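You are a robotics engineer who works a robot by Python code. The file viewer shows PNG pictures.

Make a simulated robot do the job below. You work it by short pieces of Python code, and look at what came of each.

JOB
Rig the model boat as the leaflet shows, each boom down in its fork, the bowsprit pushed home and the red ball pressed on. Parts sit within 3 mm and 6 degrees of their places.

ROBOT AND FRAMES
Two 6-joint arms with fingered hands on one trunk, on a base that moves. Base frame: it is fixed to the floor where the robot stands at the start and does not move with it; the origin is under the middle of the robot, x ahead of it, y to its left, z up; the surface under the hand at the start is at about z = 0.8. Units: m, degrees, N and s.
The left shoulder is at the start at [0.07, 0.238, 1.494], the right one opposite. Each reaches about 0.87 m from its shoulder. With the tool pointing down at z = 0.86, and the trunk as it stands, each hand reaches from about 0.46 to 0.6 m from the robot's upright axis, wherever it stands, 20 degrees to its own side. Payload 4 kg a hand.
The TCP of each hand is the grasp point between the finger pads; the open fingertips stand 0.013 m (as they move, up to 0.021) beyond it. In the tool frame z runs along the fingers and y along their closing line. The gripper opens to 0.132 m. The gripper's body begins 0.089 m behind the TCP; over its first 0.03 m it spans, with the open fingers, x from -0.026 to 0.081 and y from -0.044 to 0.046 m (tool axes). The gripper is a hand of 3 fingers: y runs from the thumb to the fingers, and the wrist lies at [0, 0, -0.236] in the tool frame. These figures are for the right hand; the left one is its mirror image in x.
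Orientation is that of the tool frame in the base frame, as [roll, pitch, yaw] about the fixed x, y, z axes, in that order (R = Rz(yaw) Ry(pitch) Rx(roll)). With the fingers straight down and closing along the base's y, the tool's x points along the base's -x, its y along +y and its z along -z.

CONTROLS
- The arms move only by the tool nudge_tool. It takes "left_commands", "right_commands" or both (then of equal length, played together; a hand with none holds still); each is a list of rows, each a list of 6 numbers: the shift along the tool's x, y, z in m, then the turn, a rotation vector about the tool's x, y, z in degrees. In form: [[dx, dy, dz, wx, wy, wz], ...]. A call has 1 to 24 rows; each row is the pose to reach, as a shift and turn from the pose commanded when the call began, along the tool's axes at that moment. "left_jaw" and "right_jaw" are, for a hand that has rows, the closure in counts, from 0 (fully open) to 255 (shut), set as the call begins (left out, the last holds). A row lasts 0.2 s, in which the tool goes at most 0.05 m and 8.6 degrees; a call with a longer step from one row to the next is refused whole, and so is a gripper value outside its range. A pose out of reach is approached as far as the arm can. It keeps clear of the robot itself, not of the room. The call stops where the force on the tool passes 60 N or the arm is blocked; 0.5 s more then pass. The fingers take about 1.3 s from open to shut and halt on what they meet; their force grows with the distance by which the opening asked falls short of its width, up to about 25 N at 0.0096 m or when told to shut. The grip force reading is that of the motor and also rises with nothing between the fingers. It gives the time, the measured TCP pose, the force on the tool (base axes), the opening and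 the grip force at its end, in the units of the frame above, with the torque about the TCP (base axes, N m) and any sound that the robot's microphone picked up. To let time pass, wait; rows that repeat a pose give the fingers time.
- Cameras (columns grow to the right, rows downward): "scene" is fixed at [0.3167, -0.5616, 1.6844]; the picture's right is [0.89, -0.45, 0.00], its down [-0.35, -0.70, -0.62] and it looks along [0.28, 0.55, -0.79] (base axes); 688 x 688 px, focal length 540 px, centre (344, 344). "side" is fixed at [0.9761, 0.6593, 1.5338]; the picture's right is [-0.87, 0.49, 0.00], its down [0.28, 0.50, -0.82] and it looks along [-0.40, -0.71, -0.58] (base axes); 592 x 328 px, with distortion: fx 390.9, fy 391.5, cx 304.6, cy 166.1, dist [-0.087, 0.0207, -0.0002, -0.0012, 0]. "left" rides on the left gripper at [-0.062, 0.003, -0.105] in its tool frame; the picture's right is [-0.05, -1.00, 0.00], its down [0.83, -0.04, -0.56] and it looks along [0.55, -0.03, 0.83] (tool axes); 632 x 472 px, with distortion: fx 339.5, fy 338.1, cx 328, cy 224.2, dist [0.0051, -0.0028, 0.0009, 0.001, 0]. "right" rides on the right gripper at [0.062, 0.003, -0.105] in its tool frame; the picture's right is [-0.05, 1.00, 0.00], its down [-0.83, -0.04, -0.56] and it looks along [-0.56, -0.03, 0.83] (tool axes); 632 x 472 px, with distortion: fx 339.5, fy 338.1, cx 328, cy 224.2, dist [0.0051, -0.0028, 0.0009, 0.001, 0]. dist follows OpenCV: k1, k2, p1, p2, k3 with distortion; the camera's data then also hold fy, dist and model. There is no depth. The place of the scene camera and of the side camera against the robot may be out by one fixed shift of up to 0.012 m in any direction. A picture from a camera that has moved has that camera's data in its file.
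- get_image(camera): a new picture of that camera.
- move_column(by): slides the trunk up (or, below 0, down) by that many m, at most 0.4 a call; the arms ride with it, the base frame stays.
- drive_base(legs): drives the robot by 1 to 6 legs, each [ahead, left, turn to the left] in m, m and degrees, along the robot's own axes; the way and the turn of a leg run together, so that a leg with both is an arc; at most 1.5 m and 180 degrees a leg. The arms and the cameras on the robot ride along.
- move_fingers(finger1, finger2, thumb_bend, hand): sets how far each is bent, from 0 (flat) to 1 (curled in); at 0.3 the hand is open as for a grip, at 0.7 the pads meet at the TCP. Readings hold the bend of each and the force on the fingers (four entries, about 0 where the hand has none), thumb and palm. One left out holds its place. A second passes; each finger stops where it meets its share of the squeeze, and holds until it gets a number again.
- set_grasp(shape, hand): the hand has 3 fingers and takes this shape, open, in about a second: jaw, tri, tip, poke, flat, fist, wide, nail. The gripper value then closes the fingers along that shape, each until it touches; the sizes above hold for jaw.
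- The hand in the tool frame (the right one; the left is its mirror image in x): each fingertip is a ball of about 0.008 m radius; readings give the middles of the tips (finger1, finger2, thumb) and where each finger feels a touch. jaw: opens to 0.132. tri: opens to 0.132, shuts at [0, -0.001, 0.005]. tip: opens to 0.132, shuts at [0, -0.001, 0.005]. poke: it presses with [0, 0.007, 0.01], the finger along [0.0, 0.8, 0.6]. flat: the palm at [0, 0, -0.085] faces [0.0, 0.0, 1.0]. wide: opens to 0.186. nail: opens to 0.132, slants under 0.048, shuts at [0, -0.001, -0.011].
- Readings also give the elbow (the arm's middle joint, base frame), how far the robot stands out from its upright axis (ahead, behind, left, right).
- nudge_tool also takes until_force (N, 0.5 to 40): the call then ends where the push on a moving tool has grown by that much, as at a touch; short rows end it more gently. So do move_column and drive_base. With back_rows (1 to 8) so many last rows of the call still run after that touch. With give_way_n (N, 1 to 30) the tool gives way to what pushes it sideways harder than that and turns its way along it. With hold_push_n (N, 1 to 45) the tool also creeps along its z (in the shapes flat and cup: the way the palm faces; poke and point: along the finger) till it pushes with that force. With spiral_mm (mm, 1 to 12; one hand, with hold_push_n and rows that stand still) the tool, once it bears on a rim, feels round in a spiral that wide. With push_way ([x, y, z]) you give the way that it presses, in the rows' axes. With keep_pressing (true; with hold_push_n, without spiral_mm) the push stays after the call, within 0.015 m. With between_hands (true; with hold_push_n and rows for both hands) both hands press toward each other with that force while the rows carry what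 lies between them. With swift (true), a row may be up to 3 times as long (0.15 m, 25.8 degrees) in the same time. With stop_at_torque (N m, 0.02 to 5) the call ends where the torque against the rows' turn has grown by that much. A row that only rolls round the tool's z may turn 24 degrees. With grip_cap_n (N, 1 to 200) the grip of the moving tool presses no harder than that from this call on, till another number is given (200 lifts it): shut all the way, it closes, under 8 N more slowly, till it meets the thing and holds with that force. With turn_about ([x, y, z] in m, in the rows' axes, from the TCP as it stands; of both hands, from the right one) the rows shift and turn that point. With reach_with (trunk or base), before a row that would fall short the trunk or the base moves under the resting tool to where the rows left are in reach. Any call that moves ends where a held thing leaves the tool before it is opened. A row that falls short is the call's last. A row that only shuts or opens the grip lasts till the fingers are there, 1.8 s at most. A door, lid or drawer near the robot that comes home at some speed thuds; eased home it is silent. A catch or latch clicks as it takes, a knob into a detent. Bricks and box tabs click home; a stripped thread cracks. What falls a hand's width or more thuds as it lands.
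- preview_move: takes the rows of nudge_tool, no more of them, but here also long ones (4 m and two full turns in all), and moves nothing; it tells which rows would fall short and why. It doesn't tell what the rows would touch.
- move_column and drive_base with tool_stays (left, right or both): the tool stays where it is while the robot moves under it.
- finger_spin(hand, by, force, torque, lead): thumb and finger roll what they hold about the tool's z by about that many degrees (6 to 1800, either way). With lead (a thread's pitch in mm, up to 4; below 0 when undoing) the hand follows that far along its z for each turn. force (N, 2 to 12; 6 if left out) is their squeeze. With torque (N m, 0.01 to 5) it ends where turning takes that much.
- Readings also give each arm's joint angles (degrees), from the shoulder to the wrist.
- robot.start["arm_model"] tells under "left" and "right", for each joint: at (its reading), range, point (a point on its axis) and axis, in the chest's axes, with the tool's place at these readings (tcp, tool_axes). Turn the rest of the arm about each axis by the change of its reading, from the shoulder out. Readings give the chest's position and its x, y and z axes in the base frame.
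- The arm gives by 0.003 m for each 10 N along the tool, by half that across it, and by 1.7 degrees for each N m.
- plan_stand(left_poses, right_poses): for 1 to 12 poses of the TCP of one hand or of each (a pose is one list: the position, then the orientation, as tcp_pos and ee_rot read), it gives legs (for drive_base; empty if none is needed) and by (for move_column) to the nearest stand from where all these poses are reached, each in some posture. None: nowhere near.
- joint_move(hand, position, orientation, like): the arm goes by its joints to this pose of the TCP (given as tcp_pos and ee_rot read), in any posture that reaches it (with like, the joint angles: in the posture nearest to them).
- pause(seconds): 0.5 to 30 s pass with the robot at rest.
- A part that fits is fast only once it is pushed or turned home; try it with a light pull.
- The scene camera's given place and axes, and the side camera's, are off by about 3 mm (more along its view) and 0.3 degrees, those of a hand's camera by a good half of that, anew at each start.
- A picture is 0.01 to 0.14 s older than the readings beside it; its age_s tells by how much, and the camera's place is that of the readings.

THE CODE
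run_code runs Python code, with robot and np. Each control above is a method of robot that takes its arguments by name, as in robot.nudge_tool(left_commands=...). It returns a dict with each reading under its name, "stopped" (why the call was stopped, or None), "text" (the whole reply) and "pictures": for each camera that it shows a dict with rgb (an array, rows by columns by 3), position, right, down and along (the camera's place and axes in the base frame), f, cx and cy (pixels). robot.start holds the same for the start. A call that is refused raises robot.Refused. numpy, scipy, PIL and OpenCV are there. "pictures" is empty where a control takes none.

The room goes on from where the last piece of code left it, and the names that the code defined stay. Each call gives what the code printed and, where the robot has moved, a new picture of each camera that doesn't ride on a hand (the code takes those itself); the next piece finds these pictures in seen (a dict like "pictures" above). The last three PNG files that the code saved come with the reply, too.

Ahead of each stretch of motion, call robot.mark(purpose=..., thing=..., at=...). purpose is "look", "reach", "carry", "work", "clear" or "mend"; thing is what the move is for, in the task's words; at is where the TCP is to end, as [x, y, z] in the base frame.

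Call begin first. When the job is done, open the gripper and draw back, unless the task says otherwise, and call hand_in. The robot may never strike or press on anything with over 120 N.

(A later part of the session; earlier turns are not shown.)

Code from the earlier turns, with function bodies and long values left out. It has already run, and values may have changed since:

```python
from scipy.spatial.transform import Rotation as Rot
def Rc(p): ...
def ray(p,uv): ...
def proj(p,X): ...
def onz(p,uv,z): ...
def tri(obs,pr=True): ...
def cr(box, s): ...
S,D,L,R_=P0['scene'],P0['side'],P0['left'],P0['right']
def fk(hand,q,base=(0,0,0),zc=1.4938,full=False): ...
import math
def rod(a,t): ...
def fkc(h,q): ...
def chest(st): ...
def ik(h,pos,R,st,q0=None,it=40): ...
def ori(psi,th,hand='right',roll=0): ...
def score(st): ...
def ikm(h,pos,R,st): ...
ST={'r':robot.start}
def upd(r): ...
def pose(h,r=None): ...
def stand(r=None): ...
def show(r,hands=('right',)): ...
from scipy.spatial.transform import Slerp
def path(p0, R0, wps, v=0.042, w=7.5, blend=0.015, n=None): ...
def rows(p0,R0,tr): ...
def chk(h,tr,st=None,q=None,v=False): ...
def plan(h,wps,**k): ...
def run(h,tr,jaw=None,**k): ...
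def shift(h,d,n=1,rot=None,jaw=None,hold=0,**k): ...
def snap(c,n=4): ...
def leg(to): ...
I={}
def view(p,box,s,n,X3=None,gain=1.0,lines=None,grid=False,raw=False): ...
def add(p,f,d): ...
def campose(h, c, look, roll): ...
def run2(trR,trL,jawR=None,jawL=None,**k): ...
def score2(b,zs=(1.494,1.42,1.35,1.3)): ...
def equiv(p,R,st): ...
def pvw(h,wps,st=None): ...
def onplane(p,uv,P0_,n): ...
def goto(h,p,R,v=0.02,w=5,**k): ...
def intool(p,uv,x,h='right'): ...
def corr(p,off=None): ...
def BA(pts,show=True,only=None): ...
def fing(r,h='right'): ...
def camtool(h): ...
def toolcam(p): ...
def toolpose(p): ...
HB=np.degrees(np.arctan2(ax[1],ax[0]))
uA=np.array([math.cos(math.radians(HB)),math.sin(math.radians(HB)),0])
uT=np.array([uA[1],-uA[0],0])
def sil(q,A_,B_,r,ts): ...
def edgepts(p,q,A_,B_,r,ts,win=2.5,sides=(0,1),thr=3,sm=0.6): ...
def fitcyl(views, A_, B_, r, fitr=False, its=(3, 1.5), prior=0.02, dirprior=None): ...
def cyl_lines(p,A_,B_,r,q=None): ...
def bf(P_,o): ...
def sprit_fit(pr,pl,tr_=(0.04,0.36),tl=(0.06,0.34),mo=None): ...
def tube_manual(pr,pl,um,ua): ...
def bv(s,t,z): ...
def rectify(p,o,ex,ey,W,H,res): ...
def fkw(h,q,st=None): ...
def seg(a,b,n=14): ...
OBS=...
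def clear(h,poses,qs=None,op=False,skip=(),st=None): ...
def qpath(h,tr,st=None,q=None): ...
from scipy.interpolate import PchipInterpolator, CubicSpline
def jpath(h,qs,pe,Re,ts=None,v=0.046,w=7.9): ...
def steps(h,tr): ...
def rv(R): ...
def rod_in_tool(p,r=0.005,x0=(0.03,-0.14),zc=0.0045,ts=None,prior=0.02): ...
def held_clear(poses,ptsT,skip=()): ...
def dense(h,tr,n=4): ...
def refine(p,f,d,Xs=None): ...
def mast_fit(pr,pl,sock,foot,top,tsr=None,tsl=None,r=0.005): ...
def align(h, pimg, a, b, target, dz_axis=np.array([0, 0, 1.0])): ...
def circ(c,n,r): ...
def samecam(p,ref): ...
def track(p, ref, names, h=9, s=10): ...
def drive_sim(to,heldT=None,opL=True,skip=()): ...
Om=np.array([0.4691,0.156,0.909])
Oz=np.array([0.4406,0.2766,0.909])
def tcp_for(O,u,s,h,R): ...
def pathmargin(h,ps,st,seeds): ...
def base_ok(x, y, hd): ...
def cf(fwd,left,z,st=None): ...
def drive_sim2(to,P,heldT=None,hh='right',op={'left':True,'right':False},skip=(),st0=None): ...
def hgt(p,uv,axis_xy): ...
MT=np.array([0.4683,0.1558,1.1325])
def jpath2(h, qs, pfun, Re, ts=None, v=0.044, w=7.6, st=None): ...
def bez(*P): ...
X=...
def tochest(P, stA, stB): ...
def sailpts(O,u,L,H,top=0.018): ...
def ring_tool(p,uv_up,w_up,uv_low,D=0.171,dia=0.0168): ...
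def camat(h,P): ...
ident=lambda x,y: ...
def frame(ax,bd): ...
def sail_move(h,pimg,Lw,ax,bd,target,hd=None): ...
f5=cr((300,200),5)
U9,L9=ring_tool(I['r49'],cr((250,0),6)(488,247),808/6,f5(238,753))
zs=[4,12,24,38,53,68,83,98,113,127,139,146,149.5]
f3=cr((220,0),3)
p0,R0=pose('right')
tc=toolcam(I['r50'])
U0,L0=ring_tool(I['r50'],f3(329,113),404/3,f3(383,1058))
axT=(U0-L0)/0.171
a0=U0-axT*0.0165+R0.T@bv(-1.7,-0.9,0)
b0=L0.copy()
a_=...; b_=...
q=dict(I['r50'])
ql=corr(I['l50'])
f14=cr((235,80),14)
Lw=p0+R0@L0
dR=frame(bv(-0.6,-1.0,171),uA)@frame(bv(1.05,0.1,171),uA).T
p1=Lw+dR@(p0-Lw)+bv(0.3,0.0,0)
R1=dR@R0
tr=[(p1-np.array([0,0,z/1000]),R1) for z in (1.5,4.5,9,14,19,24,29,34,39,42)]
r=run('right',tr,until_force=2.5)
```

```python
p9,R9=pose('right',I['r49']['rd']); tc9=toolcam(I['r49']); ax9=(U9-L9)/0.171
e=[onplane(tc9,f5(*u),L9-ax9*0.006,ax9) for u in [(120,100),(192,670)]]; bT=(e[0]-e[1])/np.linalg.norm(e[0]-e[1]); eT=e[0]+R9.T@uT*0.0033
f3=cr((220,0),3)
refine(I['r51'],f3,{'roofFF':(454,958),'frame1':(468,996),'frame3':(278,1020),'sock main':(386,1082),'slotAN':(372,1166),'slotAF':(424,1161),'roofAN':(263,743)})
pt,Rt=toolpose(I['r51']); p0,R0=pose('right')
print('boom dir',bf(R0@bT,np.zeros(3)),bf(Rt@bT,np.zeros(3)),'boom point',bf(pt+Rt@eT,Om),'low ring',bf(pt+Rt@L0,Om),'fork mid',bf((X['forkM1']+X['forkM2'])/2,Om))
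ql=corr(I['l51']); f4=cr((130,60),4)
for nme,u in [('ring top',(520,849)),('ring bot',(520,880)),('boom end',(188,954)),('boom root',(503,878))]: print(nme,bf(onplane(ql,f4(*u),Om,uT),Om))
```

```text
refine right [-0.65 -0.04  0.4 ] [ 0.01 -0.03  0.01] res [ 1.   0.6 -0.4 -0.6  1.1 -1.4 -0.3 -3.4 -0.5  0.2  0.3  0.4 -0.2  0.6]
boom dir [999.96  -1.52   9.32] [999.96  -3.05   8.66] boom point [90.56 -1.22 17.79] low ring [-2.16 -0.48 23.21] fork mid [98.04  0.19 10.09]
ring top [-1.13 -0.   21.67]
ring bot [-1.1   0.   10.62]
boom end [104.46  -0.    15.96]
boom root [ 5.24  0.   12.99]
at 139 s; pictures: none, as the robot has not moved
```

```python
Lw=p0+R0@L0; dR=Rot.from_rotvec([0,0,np.radians(-0.6)]).as_matrix()
p1=Lw+dR@(p0-Lw)+bv(0.7,0.2,0); R1=dR@R0
tr=[(p1-np.array([0,0,z/1000]),R1) for z in (1.5,4.5,8,11,13,14.5)]
r=run('right',tr,until_force=2.5); fing(r)
I['r52']=snap('right',3); I['l52']=snap('left',3); I['d52']=snap('side',4)
samecam(I['l52'],I['l51'])
view(I['l52'],(140,250,300,350),8,'b.png',gain=1.4)
view(I['d52'],(370,170,470,270),10,'c.png',gain=1.4)
```

```text
t 140.0 stopped: None base [-0.0614, 0.0112, 41.9] chest z 1.4921
  right [0.4613, 0.1841, 1.0164] [-179.8, -67.2, 97.3] F [0.0, 0.9, 1.9] M [0.02, 0.04, -0.01] w 0.0 g 20.1 q [-5.1, 24.8, 0.0, 82.7, 95.6, -56.3, 0.8]
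  tips [[0.0119, 0.0069, 0.0054], [-0.0119, 0.008, 0.0053], [0.001, -0.0065, 0.0042]] touch [[0.0105, 0.0026, 0.0048], [-0.012, 0.0031, 0.0041], [0.0001, -0.0004, 0.0046]] ff [10.3, 9.9, 0.0, 0.0, 20.1, 0.0] bend [0.7, 0.7, 0.7]
at 140 s; pictures: scene, side, b.png, c.png
```

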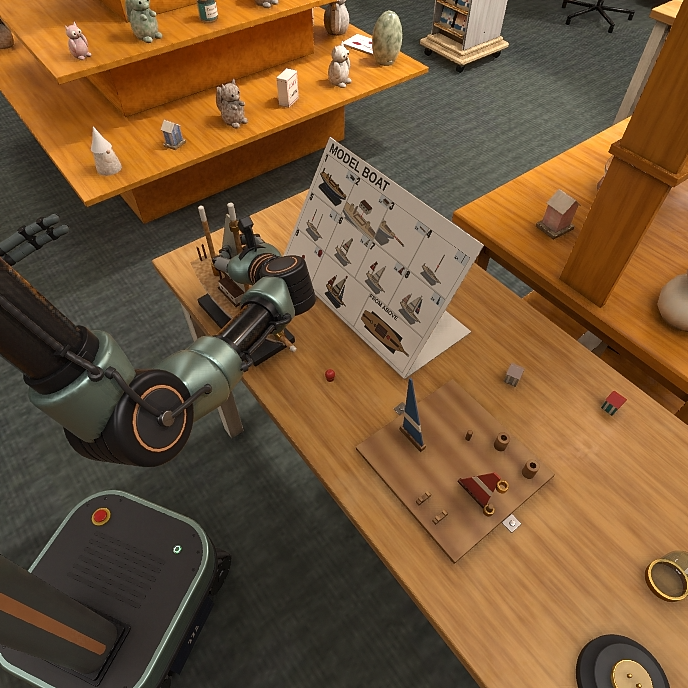

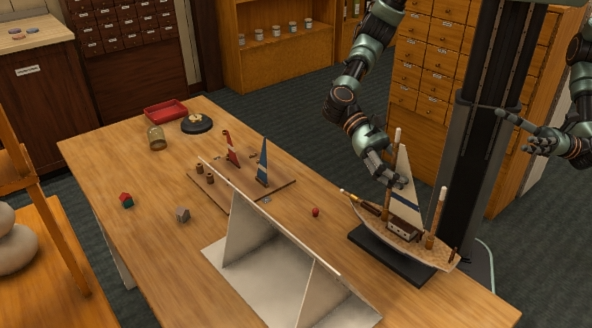

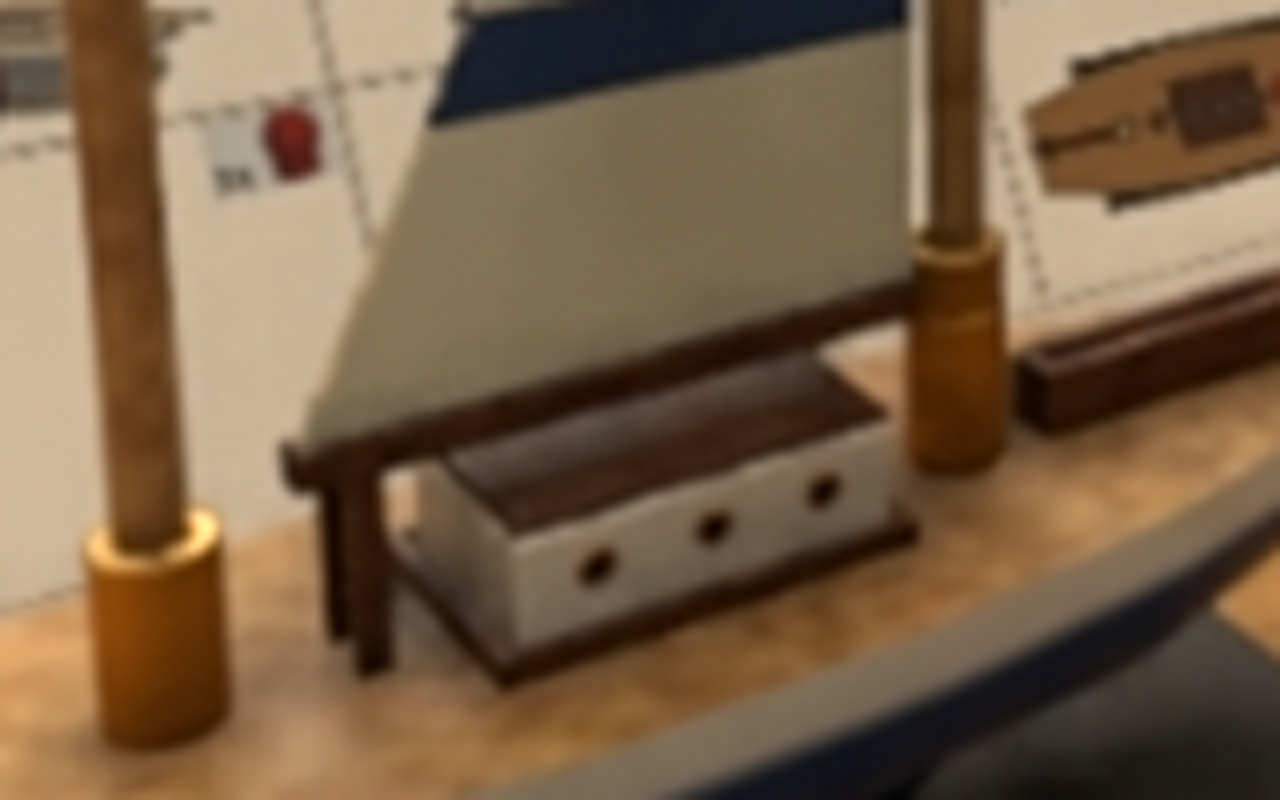

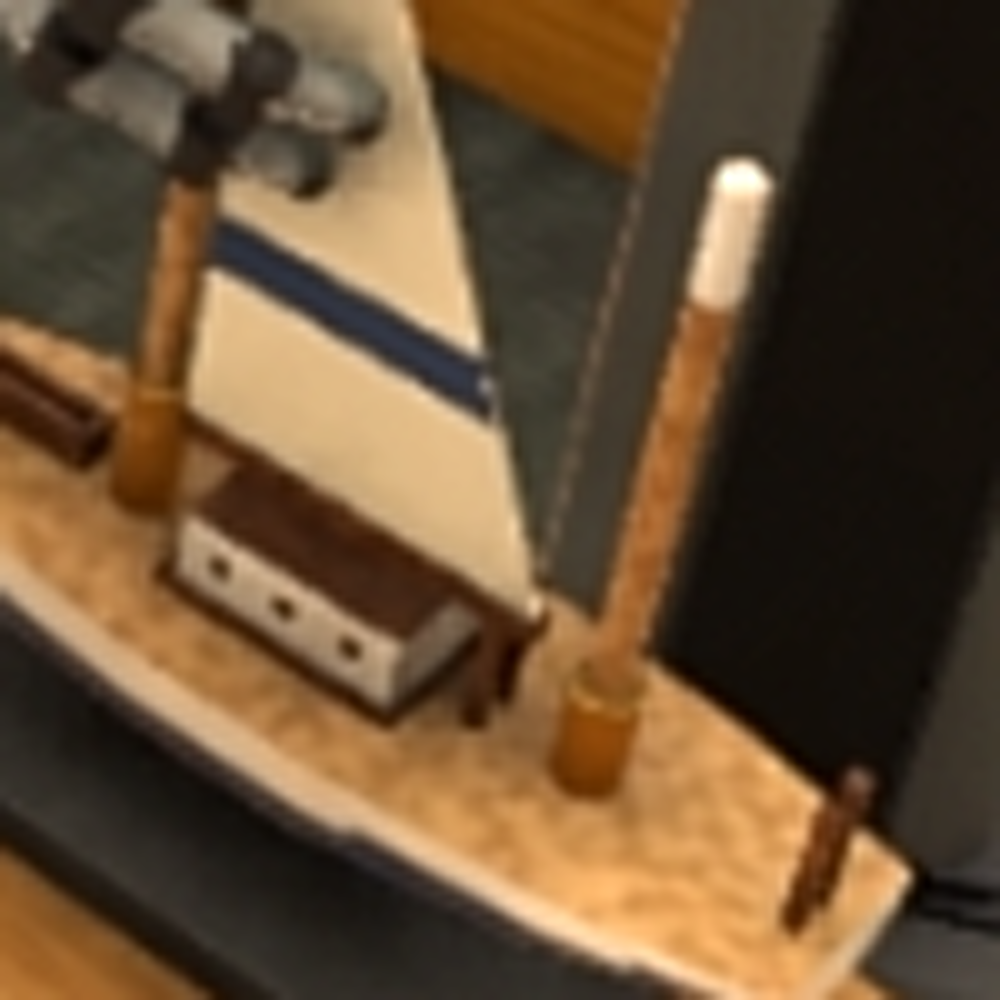

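```python
rO=np.array([0.674,-0.3738,0.809]); v=X['red boom end']-rO; rH=math.degrees(math.atan2(v[1],v[0])); ru=np.array([math.cos(math.radians(rH)),math.sin(math.radians(rH)),0]); rn=np.cross(ru,[0,0,1]); print(rH,np.hypot(*v[:2]))
f=cr((170,130),4); q=corr(I['l43'])
for u in [(619,454),(637,451),(545,705),(583,570),(630,553),(628,660)]:
    P=onplane(q,f(*u),rO,rn)-rO; print('l43',u,round(P@ru*1000,1),round(P[2]*1000,1))
OBS['mainsail']=sailpts(Om,uA,0.105,0.191)
LSEED=[[0,10,0,80,90,-60,0],[0,30,0,80,60,-70,-40]]
for th in (55,60,65):
    R=ori(rH+180,th,'left'); pgl=tcp_for(rO,ru,0.029,0.04,R)
    print('theta',th,pgl); clear('left',[(pgl,R),(pgl-R[:,2]*0.05,R),(pgl+np.array([0,0,0.05]),R)],skip=('red',))
    ps=[(pgl-R[:,2]*0.09,R),(pgl,R),(pgl+np.array([0,0,0.12]),R)]; res=[]
    for hd in (-40,-30,-20,-10,0):
        for x in (0.0,0.07,0.14,0.21):
            for y in (-0.55,-0.48,-0.41,-0.34,-0.27,-0.2,-0.13):
                if not base_ok(x,y,hd): continue
                b=pathmargin('left',ps,(x,y,hd,1.492),LSEED)
                if b[0]>4: res.append((round(b[0]),x,y,hd,b[1].tolist(),b[2].tolist()))
    res.sort(key=lambda a:-a[0]); [print('  pick',a) for a in res[:3]]; [print('  pick near',a) for a in [a for a in res if a[2]>-0.35 and a[3]>=-30][:4]]
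    R=ori(HB+180,th,'left'); ps=[(tcp_for(Oz,uA,0.029,0.04+dz,R),R) for dz in (0.16,0.08,0)]; res=[]
    for hd in (-40,-30,-20,-10,0,10):
        for x in (-0.21,-0.14,-0.07,0.0,0.07):
            for y in (-0.1,-0.02,0.06,0.14,0.22,0.3,0.38):
                if not base_ok(x,y,hd): continue
                b=pathmargin('left',ps,(x,y,hd,1.492),LSEED)
                if b[0]>4: res.append((round(b[0]),x,y,hd,b[1].tolist(),b[2].tolist()))
    res.sort(key=lambda a:-a[0]); [print('  place',a) for a in res[:8]]
```

```text
100.80666870529727 0.06692261121500943
l43 (619, 454) 19.4 115.2
l43 (637, 451) 5.9 113.6
l43 (545, 705) 64.6 10.8
l43 (583, 570) 41.7 66.9
l43 (630, 553) 7.3 64.8
l43 (628, 660) 4.6 10.1
theta 55 [ 0.6681 -0.3428  0.8527]
  clear mm {'jib': (1, 0, 10), 'table': (28, 0, 0)}
  pick (38, 0.21, -0.55, -20, [-28.0, 49.0, 0.0, 88.0, 91.0, -50.0, 5.0], [-28.0, 51.0, 0.0, 100.0, 83.0, -51.0, 21.0])
  pick (36, 0.07, -0.34, -40, [-17.0, 42.0, 0.0, 83.0, 77.0, -47.0, 27.0], [-12.0, 42.0, 0.0, 91.0, 68.0, -53.0, 40.0])
  pick (35, 0.14, -0.48, -30, [-27.0, 49.0, 0.0, 85.0, 92.0, -45.0, 11.0], [-26.0, 52.0, 0.0, 96.0, 82.0, -47.0, 28.0])
  pick near (27, 0.07, -0.34, -30, [-1.0, 29.0, 0.0, 78.0, 62.0, -61.0, 23.0], [3.0, 25.0, 0.0, 84.0, 54.0, -67.0, 32.0])
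  pick near (25, 0.14, -0.34, -30, [-14.0, 29.0, 0.0, 92.0, 60.0, -57.0, 29.0], [-9.0, 25.0, 0.0, 99.0, 51.0, -65.0, 38.0])
  pick near (19, 0.07, -0.27, -30, [5.0, 19.0, 0.0, 76.0, 51.0, -63.0, 27.0], [9.0, 15.0, 0.0, 81.0, 43.0, -70.0, 34.0])
  pick near (17, 0.14, -0.27, -30, [-7.0, 17.0, 0.0, 91.0, 47.0, -62.0, 32.0], [-2.0, 12.0, 0.0, 96.0, 39.0, -70.0, 38.0])
  place (45, -0.14, 0.06, -20, [-16.0, 72.0, 0.0, 96.0, 103.0, -57.0, 26.0], [-1.0, 42.0, 0.0, 70.0, 80.0, -66.0, 7.0])
  place (43, -0.21, 0.22, -30, [1.0, 54.0, 0.0, 95.0, 78.0, -68.0, 44.0], [5.0, 34.0, 0.0, 70.0, 68.0, -63.0, 21.0])
  place (43, -0.07, -0.02, -10, [-13.0, 69.0, 0.0, 96.0, 101.0, -65.0, 19.0], [-1.0, 41.0, 0.0, 71.0, 79.0, -72.0, -0.0])
  place (42, -0.21, 0.3, -40, [-14.0, 68.0, 0.0, 102.0, 84.0, -50.0, 57.0], [-4.0, 39.0, 0.0, 78.0, 70.0, -54.0, 32.0])
  place (42, -0.14, 0.14, -20, [-3.0, 53.0, 0.0, 102.0, 80.0, -71.0, 39.0], [1.0, 33.0, 0.0, 78.0, 68.0, -67.0, 16.0])
  place (40, -0.21, 0.14, -30, [-15.0, 73.0, 0.0, 91.0, 103.0, -54.0, 31.0], [1.0, 43.0, 0.0, 65.0, 81.0, -61.0, 12.0])
  place (39, -0.07, 0.06, -10, [-5.0, 54.0, 0.0, 105.0, 83.0, -74.0, 32.0], [-1.0, 33.0, 0.0, 81.0, 68.0, -72.0, 10.0])
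  place (37, -0.21, 0.38, -40, [4.0, 44.0, 0.0, 101.0, 62.0, -71.0, 60.0], [5.0, 28.0, 0.0, 76.0, 56.0, -59.0, 37.0])
theta 60 [ 0.6681 -0.3431  0.8529]
  clear mm {'jib': (19, 0, 10), 'table': (28, 0, 0)}
  pick (40, 0.14, -0.48, -30, [-26.0, 49.0, 0.0, 90.0, 80.0, -48.0, 23.0], [-24.0, 51.0, 0.0, 99.0, 73.0, -52.0, 36.0])
  pick (38, 0.21, -0.55, -20, [-28.0, 49.0, 0.0, 93.0, 80.0, -52.0, 15.0], [-26.0, 50.0, 0.0, 103.0, 74.0, -55.0, 28.0])
  pick (37, 0.07, -0.41, -40, [-23.0, 51.0, 0.0, 83.0, 84.0, -45.0, 27.0], [-20.0, 53.0, 0.0, 92.0, 76.0, -49.0, 40.0])
  pick near (25, 0.07, -0.34, -30, [1.0, 27.0, 0.0, 80.0, 53.0, -66.0, 29.0], [5.0, 23.0, 0.0, 85.0, 47.0, -72.0, 35.0])
  pick near (24, 0.14, -0.34, -30, [-12.0, 27.0, 0.0, 94.0, 51.0, -63.0, 35.0], [-7.0, 22.0, 0.0, 100.0, 44.0, -71.0, 41.0])
  pick near (18, 0.07, -0.27, -30, [7.0, 17.0, 0.0, 78.0, 42.0, -68.0, 31.0], [11.0, 13.0, 0.0, 82.0, 36.0, -74.0, 36.0])
  pick near (15, 0.14, -0.27, -30, [-5.0, 15.0, 0.0, 92.0, 39.0, -68.0, 36.0], [-0.0, 9.0, 0.0, 96.0, 32.0, -76.0, 40.0])
  place (46, -0.14, 0.06, -20, [-12.0, 70.0, 0.0, 98.0, 93.0, -63.0, 33.0], [-1.0, 41.0, 0.0, 74.0, 73.0, -67.0, 13.0])
  place (43, -0.21, 0.14, -30, [-10.0, 70.0, 0.0, 93.0, 93.0, -61.0, 38.0], [2.0, 42.0, 0.0, 68.0, 74.0, -64.0, 18.0])
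  place (42, -0.07, -0.02, -10, [-10.0, 67.0, 0.0, 99.0, 93.0, -69.0, 25.0], [-1.0, 40.0, 0.0, 75.0, 72.0, -73.0, 5.0])
  place (41, -0.21, 0.3, -40, [-8.0, 63.0, 0.0, 103.0, 77.0, -61.0, 60.0], [-2.0, 38.0, 0.0, 79.0, 62.0, -59.0, 38.0])
  place (39, -0.21, 0.22, -30, [4.0, 50.0, 0.0, 96.0, 71.0, -76.0, 47.0], [7.0, 33.0, 0.0, 72.0, 60.0, -66.0, 26.0])
  place (37, -0.14, 0.14, -20, [0.0, 50.0, 0.0, 103.0, 73.0, -78.0, 43.0], [2.0, 32.0, 0.0, 80.0, 60.0, -70.0, 21.0])
  place (36, -0.21, 0.38, -40, [8.0, 40.0, 0.0, 100.0, 56.0, -79.0, 61.0], [7.0, 27.0, 0.0, 77.0, 49.0, -64.0, 41.0])
  place (36, -0.07, -0.1, -10, [-16.0, 77.0, 0.0, 87.0, 109.0, -66.0, 9.0], [3.0, 46.0, 0.0, 61.0, 80.0, -74.0, -7.0])
theta 65 [ 0.6682 -0.3434  0.8531]
  clear mm {'jib': (37, 0, 10), 'table': (28, 0, 0)}
  pick (40, 0.07, -0.41, -40, [-21.0, 50.0, 0.0, 86.0, 73.0, -50.0, 36.0], [-18.0, 51.0, 0.0, 93.0, 68.0, -55.0, 45.0])
  pick (40, 0.14, -0.48, -30, [-24.0, 48.0, 0.0, 93.0, 70.0, -53.0, 32.0], [-21.0, 49.0, 0.0, 101.0, 65.0, -58.0, 41.0])
  pick (38, 0.21, -0.55, -20, [-26.0, 47.0, 0.0, 97.0, 70.0, -56.0, 24.0], [-24.0, 48.0, 0.0, 105.0, 65.0, -60.0, 34.0])
  pick near (24, 0.07, -0.34, -30, [3.0, 24.0, 0.0, 81.0, 45.0, -71.0, 33.0], [7.0, 21.0, 0.0, 86.0, 40.0, -77.0, 38.0])
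  pick near (22, 0.14, -0.34, -30, [-9.0, 23.0, 0.0, 96.0, 42.0, -70.0, 39.0], [-5.0, 19.0, 0.0, 100.0, 38.0, -77.0, 43.0])
  pick near (17, 0.07, -0.27, -30, [9.0, 14.0, 0.0, 78.0, 34.0, -73.0, 34.0], [13.0, 10.0, 0.0, 81.0, 30.0, -79.0, 38.0])
  pick near (14, 0.14, -0.27, -30, [-2.0, 11.0, 0.0, 93.0, 31.0, -74.0, 39.0], [2.0, 7.0, 0.0, 96.0, 26.0, -81.0, 41.0])
  place (45, -0.21, 0.14, -30, [-5.0, 66.0, 0.0, 94.0, 83.0, -69.0, 43.0], [3.0, 41.0, 0.0, 70.0, 66.0, -67.0, 23.0])
  place (42, -0.21, 0.3, -40, [-3.0, 58.0, 0.0, 102.0, 70.0, -71.0, 62.0], [0.0, 36.0, 0.0, 80.0, 55.0, -64.0, 42.0])
  place (42, -0.14, 0.06, -20, [-7.0, 66.0, 0.0, 99.0, 84.0, -71.0, 38.0], [-0.0, 40.0, 0.0, 76.0, 65.0, -70.0, 18.0])
  place (41, -0.07, -0.1, -10, [-14.0, 76.0, 0.0, 90.0, 101.0, -67.0, 15.0], [2.0, 46.0, 0.0, 66.0, 74.0, -74.0, -2.0])
  place (38, -0.07, -0.02, -10, [-7.0, 64.0, 0.0, 101.0, 85.0, -75.0, 30.0], [-1.0, 39.0, 0.0, 78.0, 65.0, -74.0, 10.0])
  place (32, -0.14, 0.22, -30, [-8.0, 59.0, 0.0, 112.0, 70.0, -72.0, 60.0], [-6.0, 34.0, 0.0, 90.0, 53.0, -68.0, 38.0])
  place (32, 0.0, -0.1, 0, [-3.0, 61.0, 0.0, 98.0, 84.0, -83.0, 19.0], [2.0, 38.0, 0.0, 75.0, 64.0, -80.0, -0.0])
  place (31, -0.21, 0.22, -30, [8.0, 47.0, 0.0, 96.0, 64.0, -84.0, 49.0], [8.0, 32.0, 0.0, 73.0, 53.0, -70.0, 29.0])
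at 140 s; pictures: none, as the robot has not moved
```

```python
TH2=64; SC2,HC2=0.029,0.040
R=ori(HB+180,TH2,'left'); ps=[(tcp_for(Oz,uA,SC2,HC2+dz,R),R) for dz in (0.165,0.08,0)]
for hd in (-15,-5,5,15):
    for x in (-0.1,-0.03,0.04):
        row=[]
        for y in (-0.2,-0.13,-0.06,0.01,0.08,0.15):
            b=pathmargin('left',ps,(x,y,hd,1.492),LSEED); c=cf(0.265,-0.118,1.11,(x,y,hd,1.492)); row.append((round(b[0]),round(np.hypot(*(c-Oz)[:2]),2)))
        print(hd,x,row)
qd=corr(D)
for u in [(492,220),(392,178),(552,150)]: print(onz(qd,u,0))
print({k:v for k,v in ST['r'].items() if 'stand' in k or 'out' in k or 'elbow' in k})
```

```text
-15 -0.1 [(-8, np.float64(0.73)), (-99, np.float64(0.67)), (-99, np.float64(0.61)), (43, np.float64(0.55)), (34, np.float64(0.49)), (21, np.float64(0.44))]
-15 -0.03 [(-99, np.float64(0.7)), (-99, np.float64(0.64)), (-99, np.float64(0.57)), (-99, np.float64(0.51)), (-99, np.float64(0.45)), (20, np.float64(0.39))]
-15 0.04 [(-99, np.float64(0.68)), (-99, np.float64(0.61)), (-99, np.float64(0.55)), (-99, np.float64(0.48)), (-99, np.float64(0.42)), (8, np.float64(0.36))]
-5 -0.1 [(-99, np.float64(0.68)), (19, np.float64(0.62)), (21, np.float64(0.56)), (18, np.float64(0.5)), (12, np.float64(0.44)), (8, np.float64(0.39))]
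-5 -0.03 [(22, np.float64(0.65)), (38, np.float64(0.59)), (37, np.float64(0.52)), (30, np.float64(0.46)), (18, np.float64(0.4)), (7, np.float64(0.34))]
-5 0.04 [(-99, np.float64(0.63)), (-99, np.float64(0.57)), (-99, np.float64(0.5)), (-99, np.float64(0.43)), (17, np.float64(0.37)), (10, np.float64(0.3))]
5 -0.1 [(-99, np.float64(0.63)), (-3, np.float64(0.57)), (10, np.float64(0.51)), (8, np.float64(0.45)), (6, np.float64(0.39)), (5, np.float64(0.35))]
5 -0.03 [(10, np.float64(0.6)), (14, np.float64(0.54)), (12, np.float64(0.47)), (8, np.float64(0.41)), (3, np.float64(0.35)), (-1, np.float64(0.3))]
5 0.04 [(26, np.float64(0.58)), (29, np.float64(0.52)), (25, np.float64(0.45)), (16, np.float64(0.38)), (4, np.float64(0.32)), (-4, np.float64(0.25))]
15 -0.1 [(-99, np.float64(0.58)), (-99, np.float64(0.52)), (-8, np.float64(0.46)), (7, np.float64(0.4)), (2, np.float64(0.35)), (-8, np.float64(0.31))]
15 -0.03 [(-99, np.float64(0.55)), (5, np.float64(0.49)), (3, np.float64(0.42)), (0, np.float64(0.36)), (-1, np.float64(0.3)), (-99, np.float64(0.25))]
15 0.04 [(7, np.float64(0.53)), (6, np.float64(0.47)), (3, np.float64(0.4)), (-1, np.float64(0.33)), (-6, np.float64(0.27)), (-99, np.float64(0.21))]
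[-0.7628 -0.2095  0.    ]
[-0.5151 -0.8108  0.    ]
[-1.7928 -0.4787  0.    ]
{'left_elbow': [-0.2254, 0.1548, 1.1864], 'right_elbow': [0.2436, -0.2142, 1.2001], "right joints allow a turn about the tool's z of": [170.0, -170.0], 'stands out': [0.531, 0.26, 0.295, 0.463]}
at 140 s; pictures: none, as the robot has not moved
```

```python
p0,R0=pose('right')
pA=p0-uA*0.085-uT*0.012+np.array([0,0,0.035])
trA=[(p0,R0)]+plan('right',[(p0-uA*0.06+np.array([0,0,0.018]),R0),(pA,R0)],v=0.03,blend=0.008)
print([bf(p,p0) for p,R in trA]); chk('right',trA); print(pvw('right',trA))
stL=(0.11,-0.35,-28,1.492)
E=drive_sim2(stL,{'right':(pA,R0),'left':pose('left')})
```

```text
[array([0., 0., 0.]), array([-11.84,  -0.  ,   3.55]), array([-35.51,  -0.  ,  10.65]), array([-58.66,  -1.03,  18.41]), array([-78.35,  -8.81,  30.48]), array([-85., -12.,  35.])]
right 6 margins [33, 35, 39, 44, 48, 49] maxstep 5 q end [-16.  41.   0.  90. 115. -53.  -3.] elbow [ 0.2632 -0.3001  1.253 ] wrist [ 0.4976 -0.1174  1.143 ]
every row is in reach
drive [  0.135  -0.404 -69.9  ] {'right': [0.374, -0.818, 1.051], 'left': [0.39, -0.494, 1.087]}
  clear mm {'mainsail': (29, 0, 0), 'jib': (57, 8, 2), 'mainmast': (36, 0, 0)}
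  clear mm {}
at 140 s; pictures: scene, side
```

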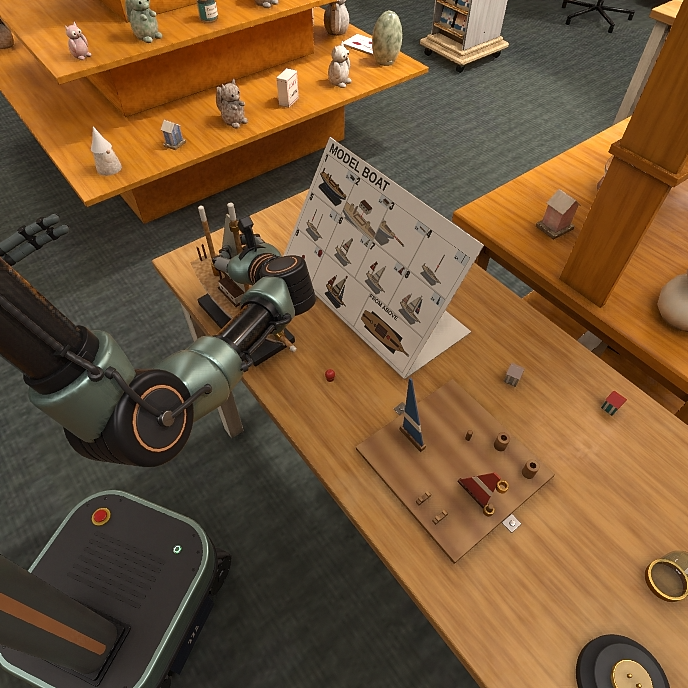

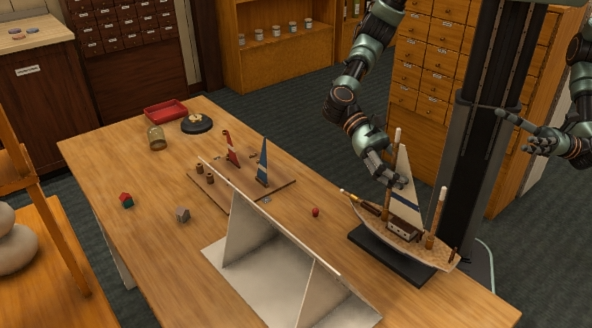

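```python
robot.mark(purpose='clear',thing='main sail',at=pA.round(3).tolist())
r=run('right',trA,jaw=185)
I['r53']=snap('right',3); I['l53']=snap('left',3)
samecam(I['l53'],I['l52']); track(I['l53'],I['l52'],['roofAN','ball','frame4','sock miz','ZT'])
view(I['r53'],(180,0,480,472),3,'a.png',gain=1.8)
view(I['l53'],(130,90,380,350),4,'b.png',gain=1.4)
```

```text
t 142.8 stopped: None base [-0.0614, 0.0112, 41.9] chest z 1.4921
  right [0.4687, 0.0997, 1.05] [-179.5, -67.1, 96.8] F [-1.3, -0.5, 1.2] M [-0.02, 0.0, -0.01] w 0.0368 g 0.0 q [-16.9, 41.7, 0.0, 90.4, 115.0, -51.7, -3.2]
  tracked ['roofAN', 'ball', 'frame4', 'sock miz', 'ZT']
  refine left [0.43 0.26 0.13] [-0.04  0.04 -0.01] res [-0.   0.  -0.   0.   0.1  0.  -0.   0.   0.1 -0. ]
at 143 s; pictures: scene, side, a.png, b.png
```

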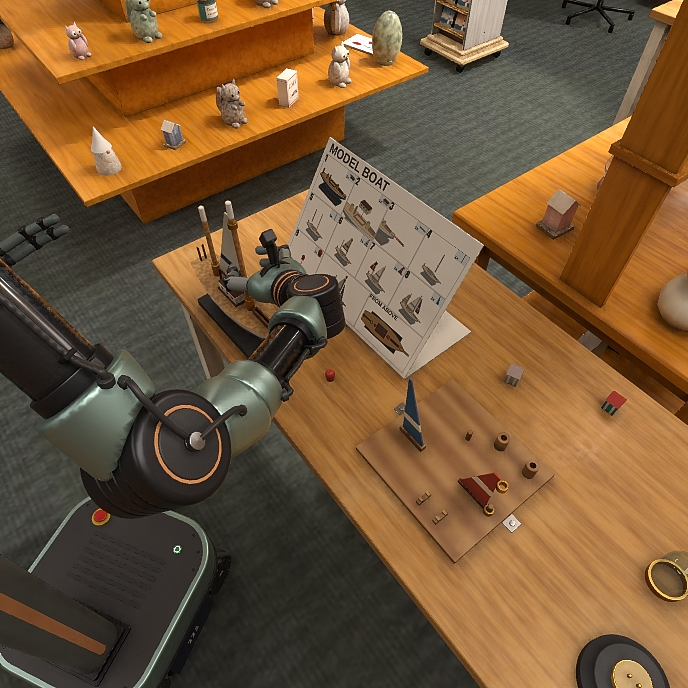

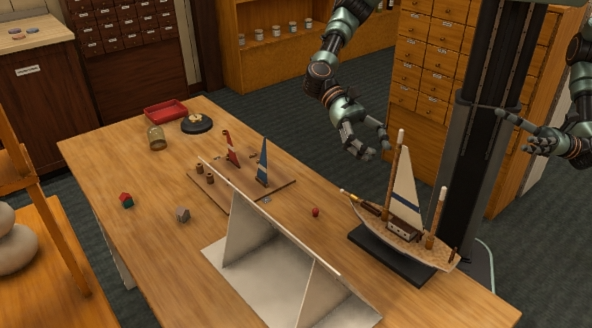

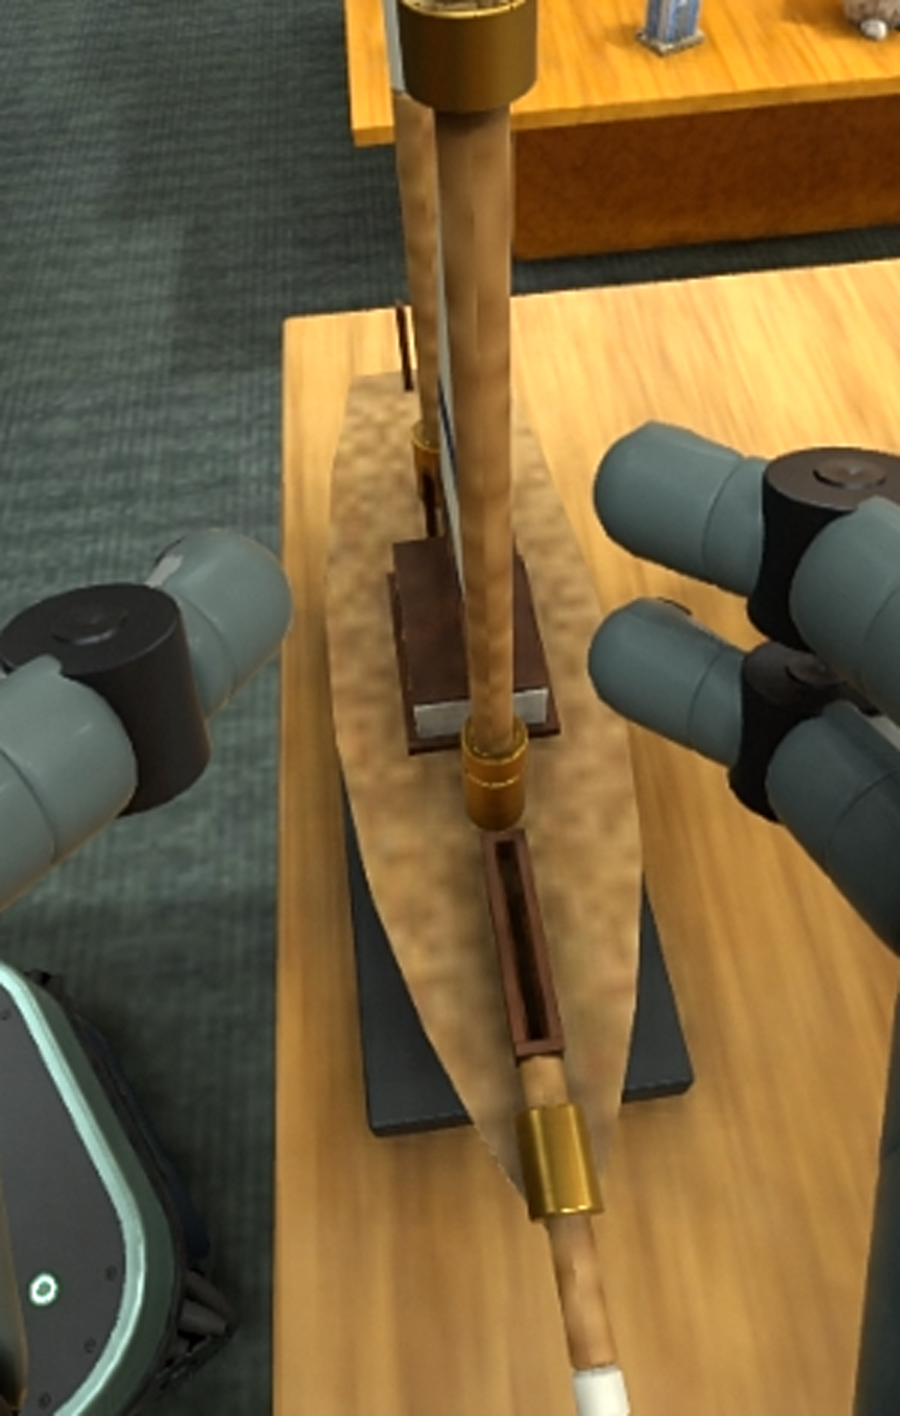

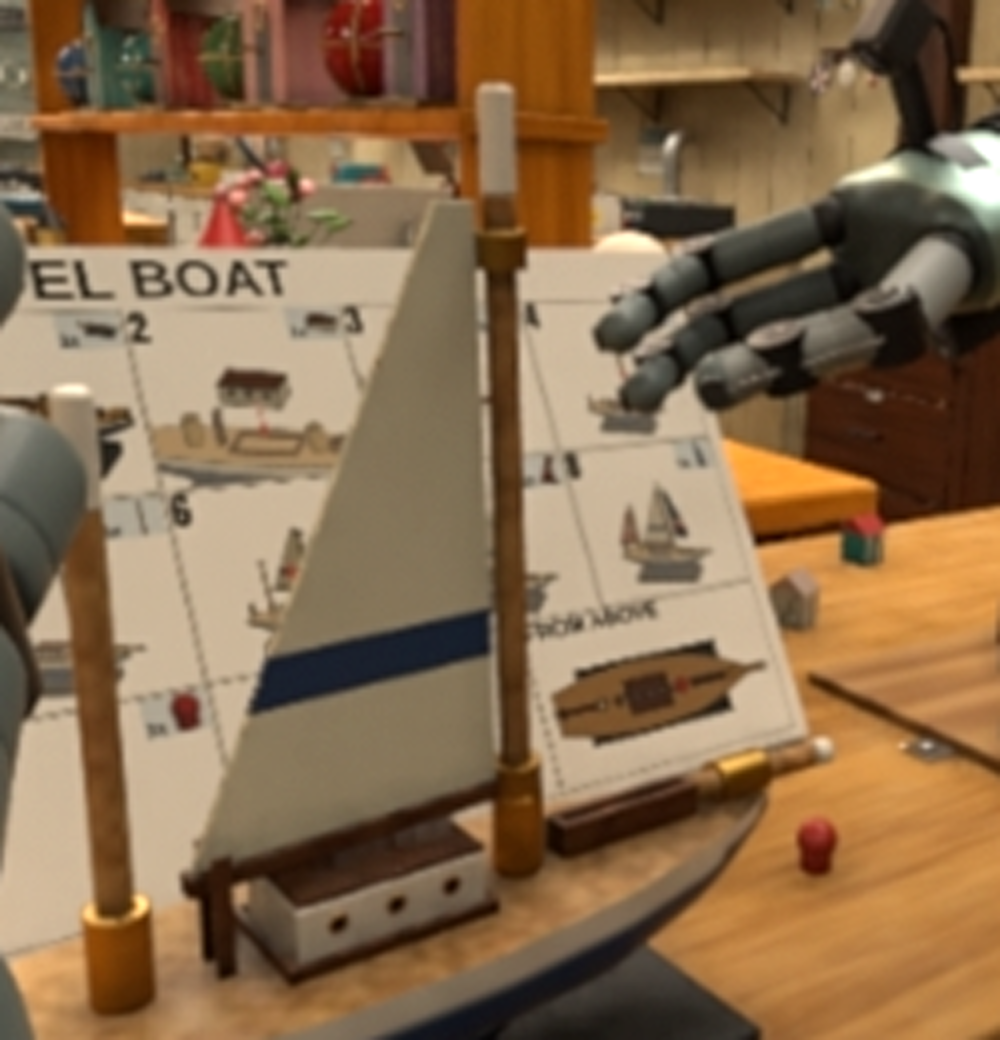

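```python
ql=corr(I['l53']); f4=cr((130,90),4)
for nme,u in [('mast top',(496,85)),('up ring',(502,234)),('low ring top',(517,765)),('boom end',(186,883)),('boom root',(497,793))]: print(nme,bf(onplane(ql,f4(*u),Om,uT),Om))
MT2=onplane(ql,f4(496,85),Om,uT); OBS['mainmast']=seg(Om,MT2,20)
Rr=ori(rH+180,TH2,'left'); pgl=tcp_for(rO,ru,SC2,HC2,Rr)
robot.mark(purpose='reach',thing='red sail',at=pgl.round(3).tolist())
r=upd(robot.drive_base(legs=[leg(stL)])); show(r,('right','left'))
```

```text
mast top [  6.07   0.   223.08]
up ring [  4.42   0.   181.1 ]
low ring top [0.04 0.   9.08]
boom end [105.88   0.     1.27]
boom root [7.55 0.   1.09]
t 146.7 stopped: None base [0.1135, -0.3458, -27.4] chest z 1.492
  right [0.3807, -0.8146, 1.0506] [-179.4, -67.1, 27.0] F [0.5, -0.5, 0.1] M [-0.01, 0.01, -0.02] w 0.0368 g 0.1 q [-16.9, 41.7, 0.0, 90.5, 115.1, -51.6, -3.2]
  left [0.3951, -0.4908, 1.0859] [0.3, 71.0, -97.1] F [0.2, -0.3, -1.1] M [0.01, 0.0, -0.03] w 0.1319 g 0.1 q [-23.1, -3.7, 0.0, 84.8, 112.8, -82.2, -33.7]
at 147 s; pictures: scene, side
```

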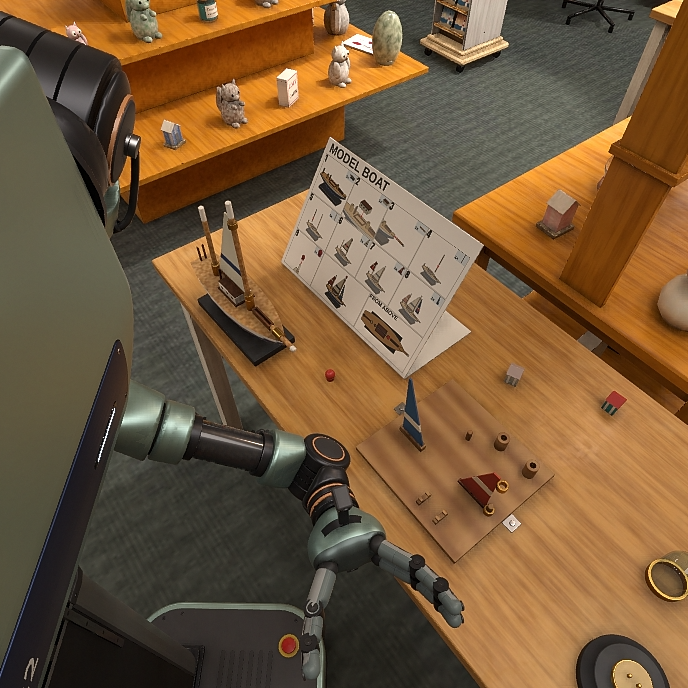

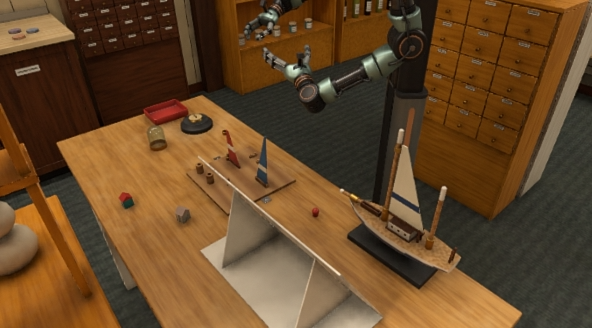

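```python
pL,RL=pose('left'); pR,RR=pose('right')
preL=pgl-Rr[:,2]*0.10
qL0=np.array(ST['r']['left_joint angles'],float); qLe,m,js=ik('left',preL,Rr,stand(),[0,25,0,90,45,-70,35]); print(preL,qLe.round(),m)
qR0=np.array(ST['r']['right_joint angles'],float); qRe=np.array([-21,-1,0,85,112.8,-80,-31.]); pRe,RRe,_=fkw('right',qRe); print(pRe)
def timed(h,q0,qe,pfun,Re,N,qm=None,ts=None):
    # N eased rows; wrist joints go linearly, the TCP follows pfun
    tr,qs=jpath2(h,[q0,qe] if qm is None else [q0,qm,qe],pfun,Re,ts=ts,v=0.01,w=1.5)
    ps=[pose(h)]+tr; qq=[q0]+qs
    d=[max(np.linalg.norm(ps[i+1][0]-ps[i][0])/0.044,np.degrees(np.linalg.norm(rv(ps[i][1].T@ps[i+1][1])))/7.6) for i in range(len(tr))]; s=np.r_[0,np.cumsum(d)]
    n=N or int(np.ceil(s[-1]+1.2)); wt=np.ones(n); wt[0]=.5; wt[-1]=.4; tt=np.cumsum(wt)/wt.sum()*s[-1]; tt[-1]=s[-1]
    sl=Slerp(s,Rot.from_matrix([R for p,R in ps])); Pf=PchipInterpolator(s,np.array([p for p,R in ps])); Qf=PchipInterpolator(s,np.array(qq))
    return [(Pf(t),sl(t).as_matrix()) for t in tt],[Qf(t) for t in tt]
trL,qsL=timed('left',qL0,qLe,bez(pL,(0.52,-0.43,1.09),(0.65,-0.31,1.02),preL),Rr,None)
N=len(trL); print(N); steps('left',trL); clear('left',trL,qsL,op=False); print(np.round(qsL)); print([np.round(p,3).tolist() for p,R in trL])
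trR,qsR=timed('right',qR0,qRe,bez(pR,(pR+pRe)/2+np.array([-0.02,-0.02,0]),pRe),RRe,N); steps('right',trR); clear('right',trR,qsR,op=True); print(np.round(qsR))
print('hand gap',[round(np.linalg.norm(a[0]-b[0]),2) for a,b in zip(trL,trR)])
pv=robot.preview_move(left_commands=rows(pL,RL,trL),right_commands=rows(pR,RR,trR)); print(pv['text'][:300])
```

```text
[ 0.66   -0.3003  0.9429] [ -3.  23.   0.  91.  44. -72.  35.] 31.8579193952983
[ 0.4012 -0.5141  1.0839]
16
max step 0.0302 7.18 7.64
  clear mm {'red': (57, 15, 0), 'jib': (37, 15, 11)}
[[-22.  -2.   0.  86. 111. -82. -32.]
 [-20.   2.   0.  89. 108. -81. -29.]
 [-18.   7.   0.  92. 104. -81. -25.]
 [-16.  11.   0.  94. 101. -80. -22.]
 [-14.  15.   0.  96.  97. -80. -18.]
 [-12.  18.   0.  98.  93. -79. -14.]
 [-10.  22.   0. 100.  88. -79. -10.]
 [ -9.  25.   0. 100.  84. -78.  -5.]
 [ -8.  27.   0. 101.  79. -77.   0.]
 [ -7.  28.   0. 100.  74. -76.   5.]
 [ -6.  29.   0.  99.  68. -76.  10.]
 [ -6.  29.   0.  98.  63. -75.  16.]
 [ -5.  28.   0.  96.  58. -74.  21.]
 [ -4.  26.   0.  94.  52. -73.  27.]
 [ -3.  24.   0.  92.  46. -72.  32.]
 [ -3.  23.   0.  91.  44. -72.  35.]]
[[0.404, -0.486, 1.086], [0.422, -0.477, 1.086], [0.44, -0.466, 1.084], [0.46, -0.455, 1.082], [0.48, -0.442, 1.078], [0.502, -0.427, 1.072], [0.524, -0.411, 1.065], [0.547, -0.395, 1.056], [0.569, -0.378, 1.046], [0.59, -0.361, 1.033], [0.61, -0.345, 1.019], [0.627, -0.33, 1.004], [0.641, -0.318, 0.987], [0.652, -0.308, 0.97], [0.659, -0.302, 0.951], [0.66, -0.3, 0.943]]
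max step 0.0204 3.42 3.42
  clear mm {}
[[-17.  41.   0.  91. 115. -53.  -4.]
 [-18.  40.   0.  92. 115. -55.  -6.]
 [-18.  38.   0.  93. 115. -57.  -8.]
 [-18.  36.   0.  93. 114. -59. -10.]
 [-18.  34.   0.  94. 114. -61. -12.]
 [-19.  31.   0.  94. 114. -63. -14.]
 [-19.  28.   0.  94. 114. -65. -16.]
 [-19.  25.   0.  94. 114. -67. -18.]
 [-19.  22.   0.  93. 114. -69. -20.]
 [-20.  18.   0.  93. 114. -71. -22.]
 [-20.  15.   0.  92. 113. -72. -24.]
 [-20.  11.   0.  91. 113. -74. -25.]
 [-21.   8.   0.  89. 113. -76. -27.]
 [-21.   4.   0.  88. 113. -78. -29.]
 [-21.   0.   0.  86. 113. -79. -30.]
 [-21.  -1.   0.  85. 113. -80. -31.]]
hand gap [np.float64(0.32), np.float64(0.31), np.float64(0.31), np.float64(0.3), np.float64(0.3), np.float64(0.3), np.float64(0.31), np.float64(0.32), np.float64(0.32), np.float64(0.33), np.float64(0.34), np.float64(0.35), np.float64(0.36), np.float64(0.36), np.float64(0.36), np.float64(0.36)]
every row is in reach
left fingertips at the last pose, as now bent (base frame): [[0.735, -0.298, 0.945], [0.731, -0.277, 0.934], [0.586, -0.315, 0.941]]
right fingertips at the last pose, as now bent (base frame): [[0.421, -0.531, 1.097], [0.425, -0.527, 1.073], [0.386, -0.491, 1.085]]
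at 147 s; pictures: scene, side
```

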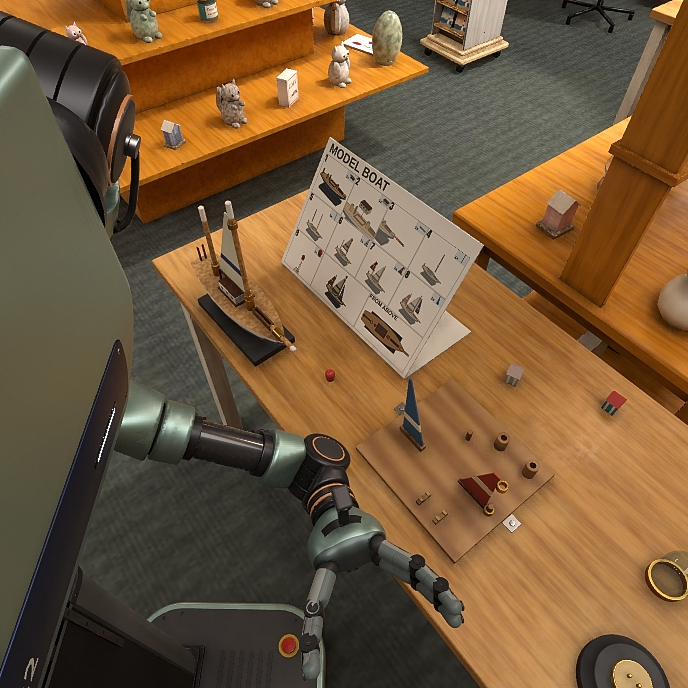

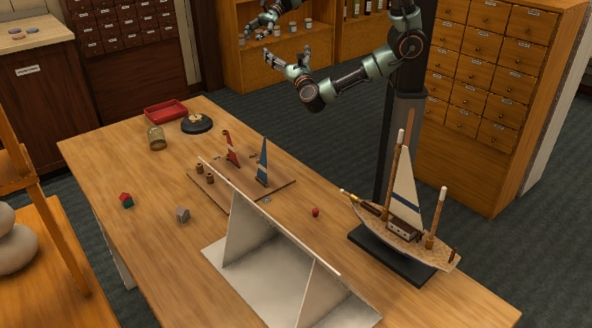

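```python
r=run2(trR,trL,jawR=40,jawL=185)
I['r54']=snap('right',3); I['l54']=snap('left',3)
rp=[X['red low ring'],X['red up ring'],X['red boom end'],X['red peg top'],rO+ru*0.007+np.array([0,0,0.115]),rO+ru*0.018+np.array([0,0,0.115]),X['peg'],X['jib top']]
view(I['l54'],(170,0,490,400),3,'a.png',rp,gain=1.5)
view(I['r54'],(220,150,520,400),4,'b.png',rp,gain=1.8)
```

```text
t 151.0 stopped: None base [0.1135, -0.3458, -27.4] chest z 1.4925
  right [0.4015, -0.5151, 1.0827] [-0.4, -73.8, -136.9] F [0.5, 0.1, 0.0] M [0.01, 0.04, -0.02] w 0.1123 g 0.0 q [-21.2, -1.1, 0.0, 85.1, 112.5, -80.0, -30.9]
  left [0.6596, -0.2977, 0.946] [-179.9, 26.3, 100.7] F [-0.3, -0.5, 0.2] M [0.01, 0.04, -0.02] w 0.0352 g 0.1 q [-3.7, 24.1, 0.0, 91.5, 45.4, -71.8, 34.8]
at 151 s; pictures: scene, side, a.png, b.png
```

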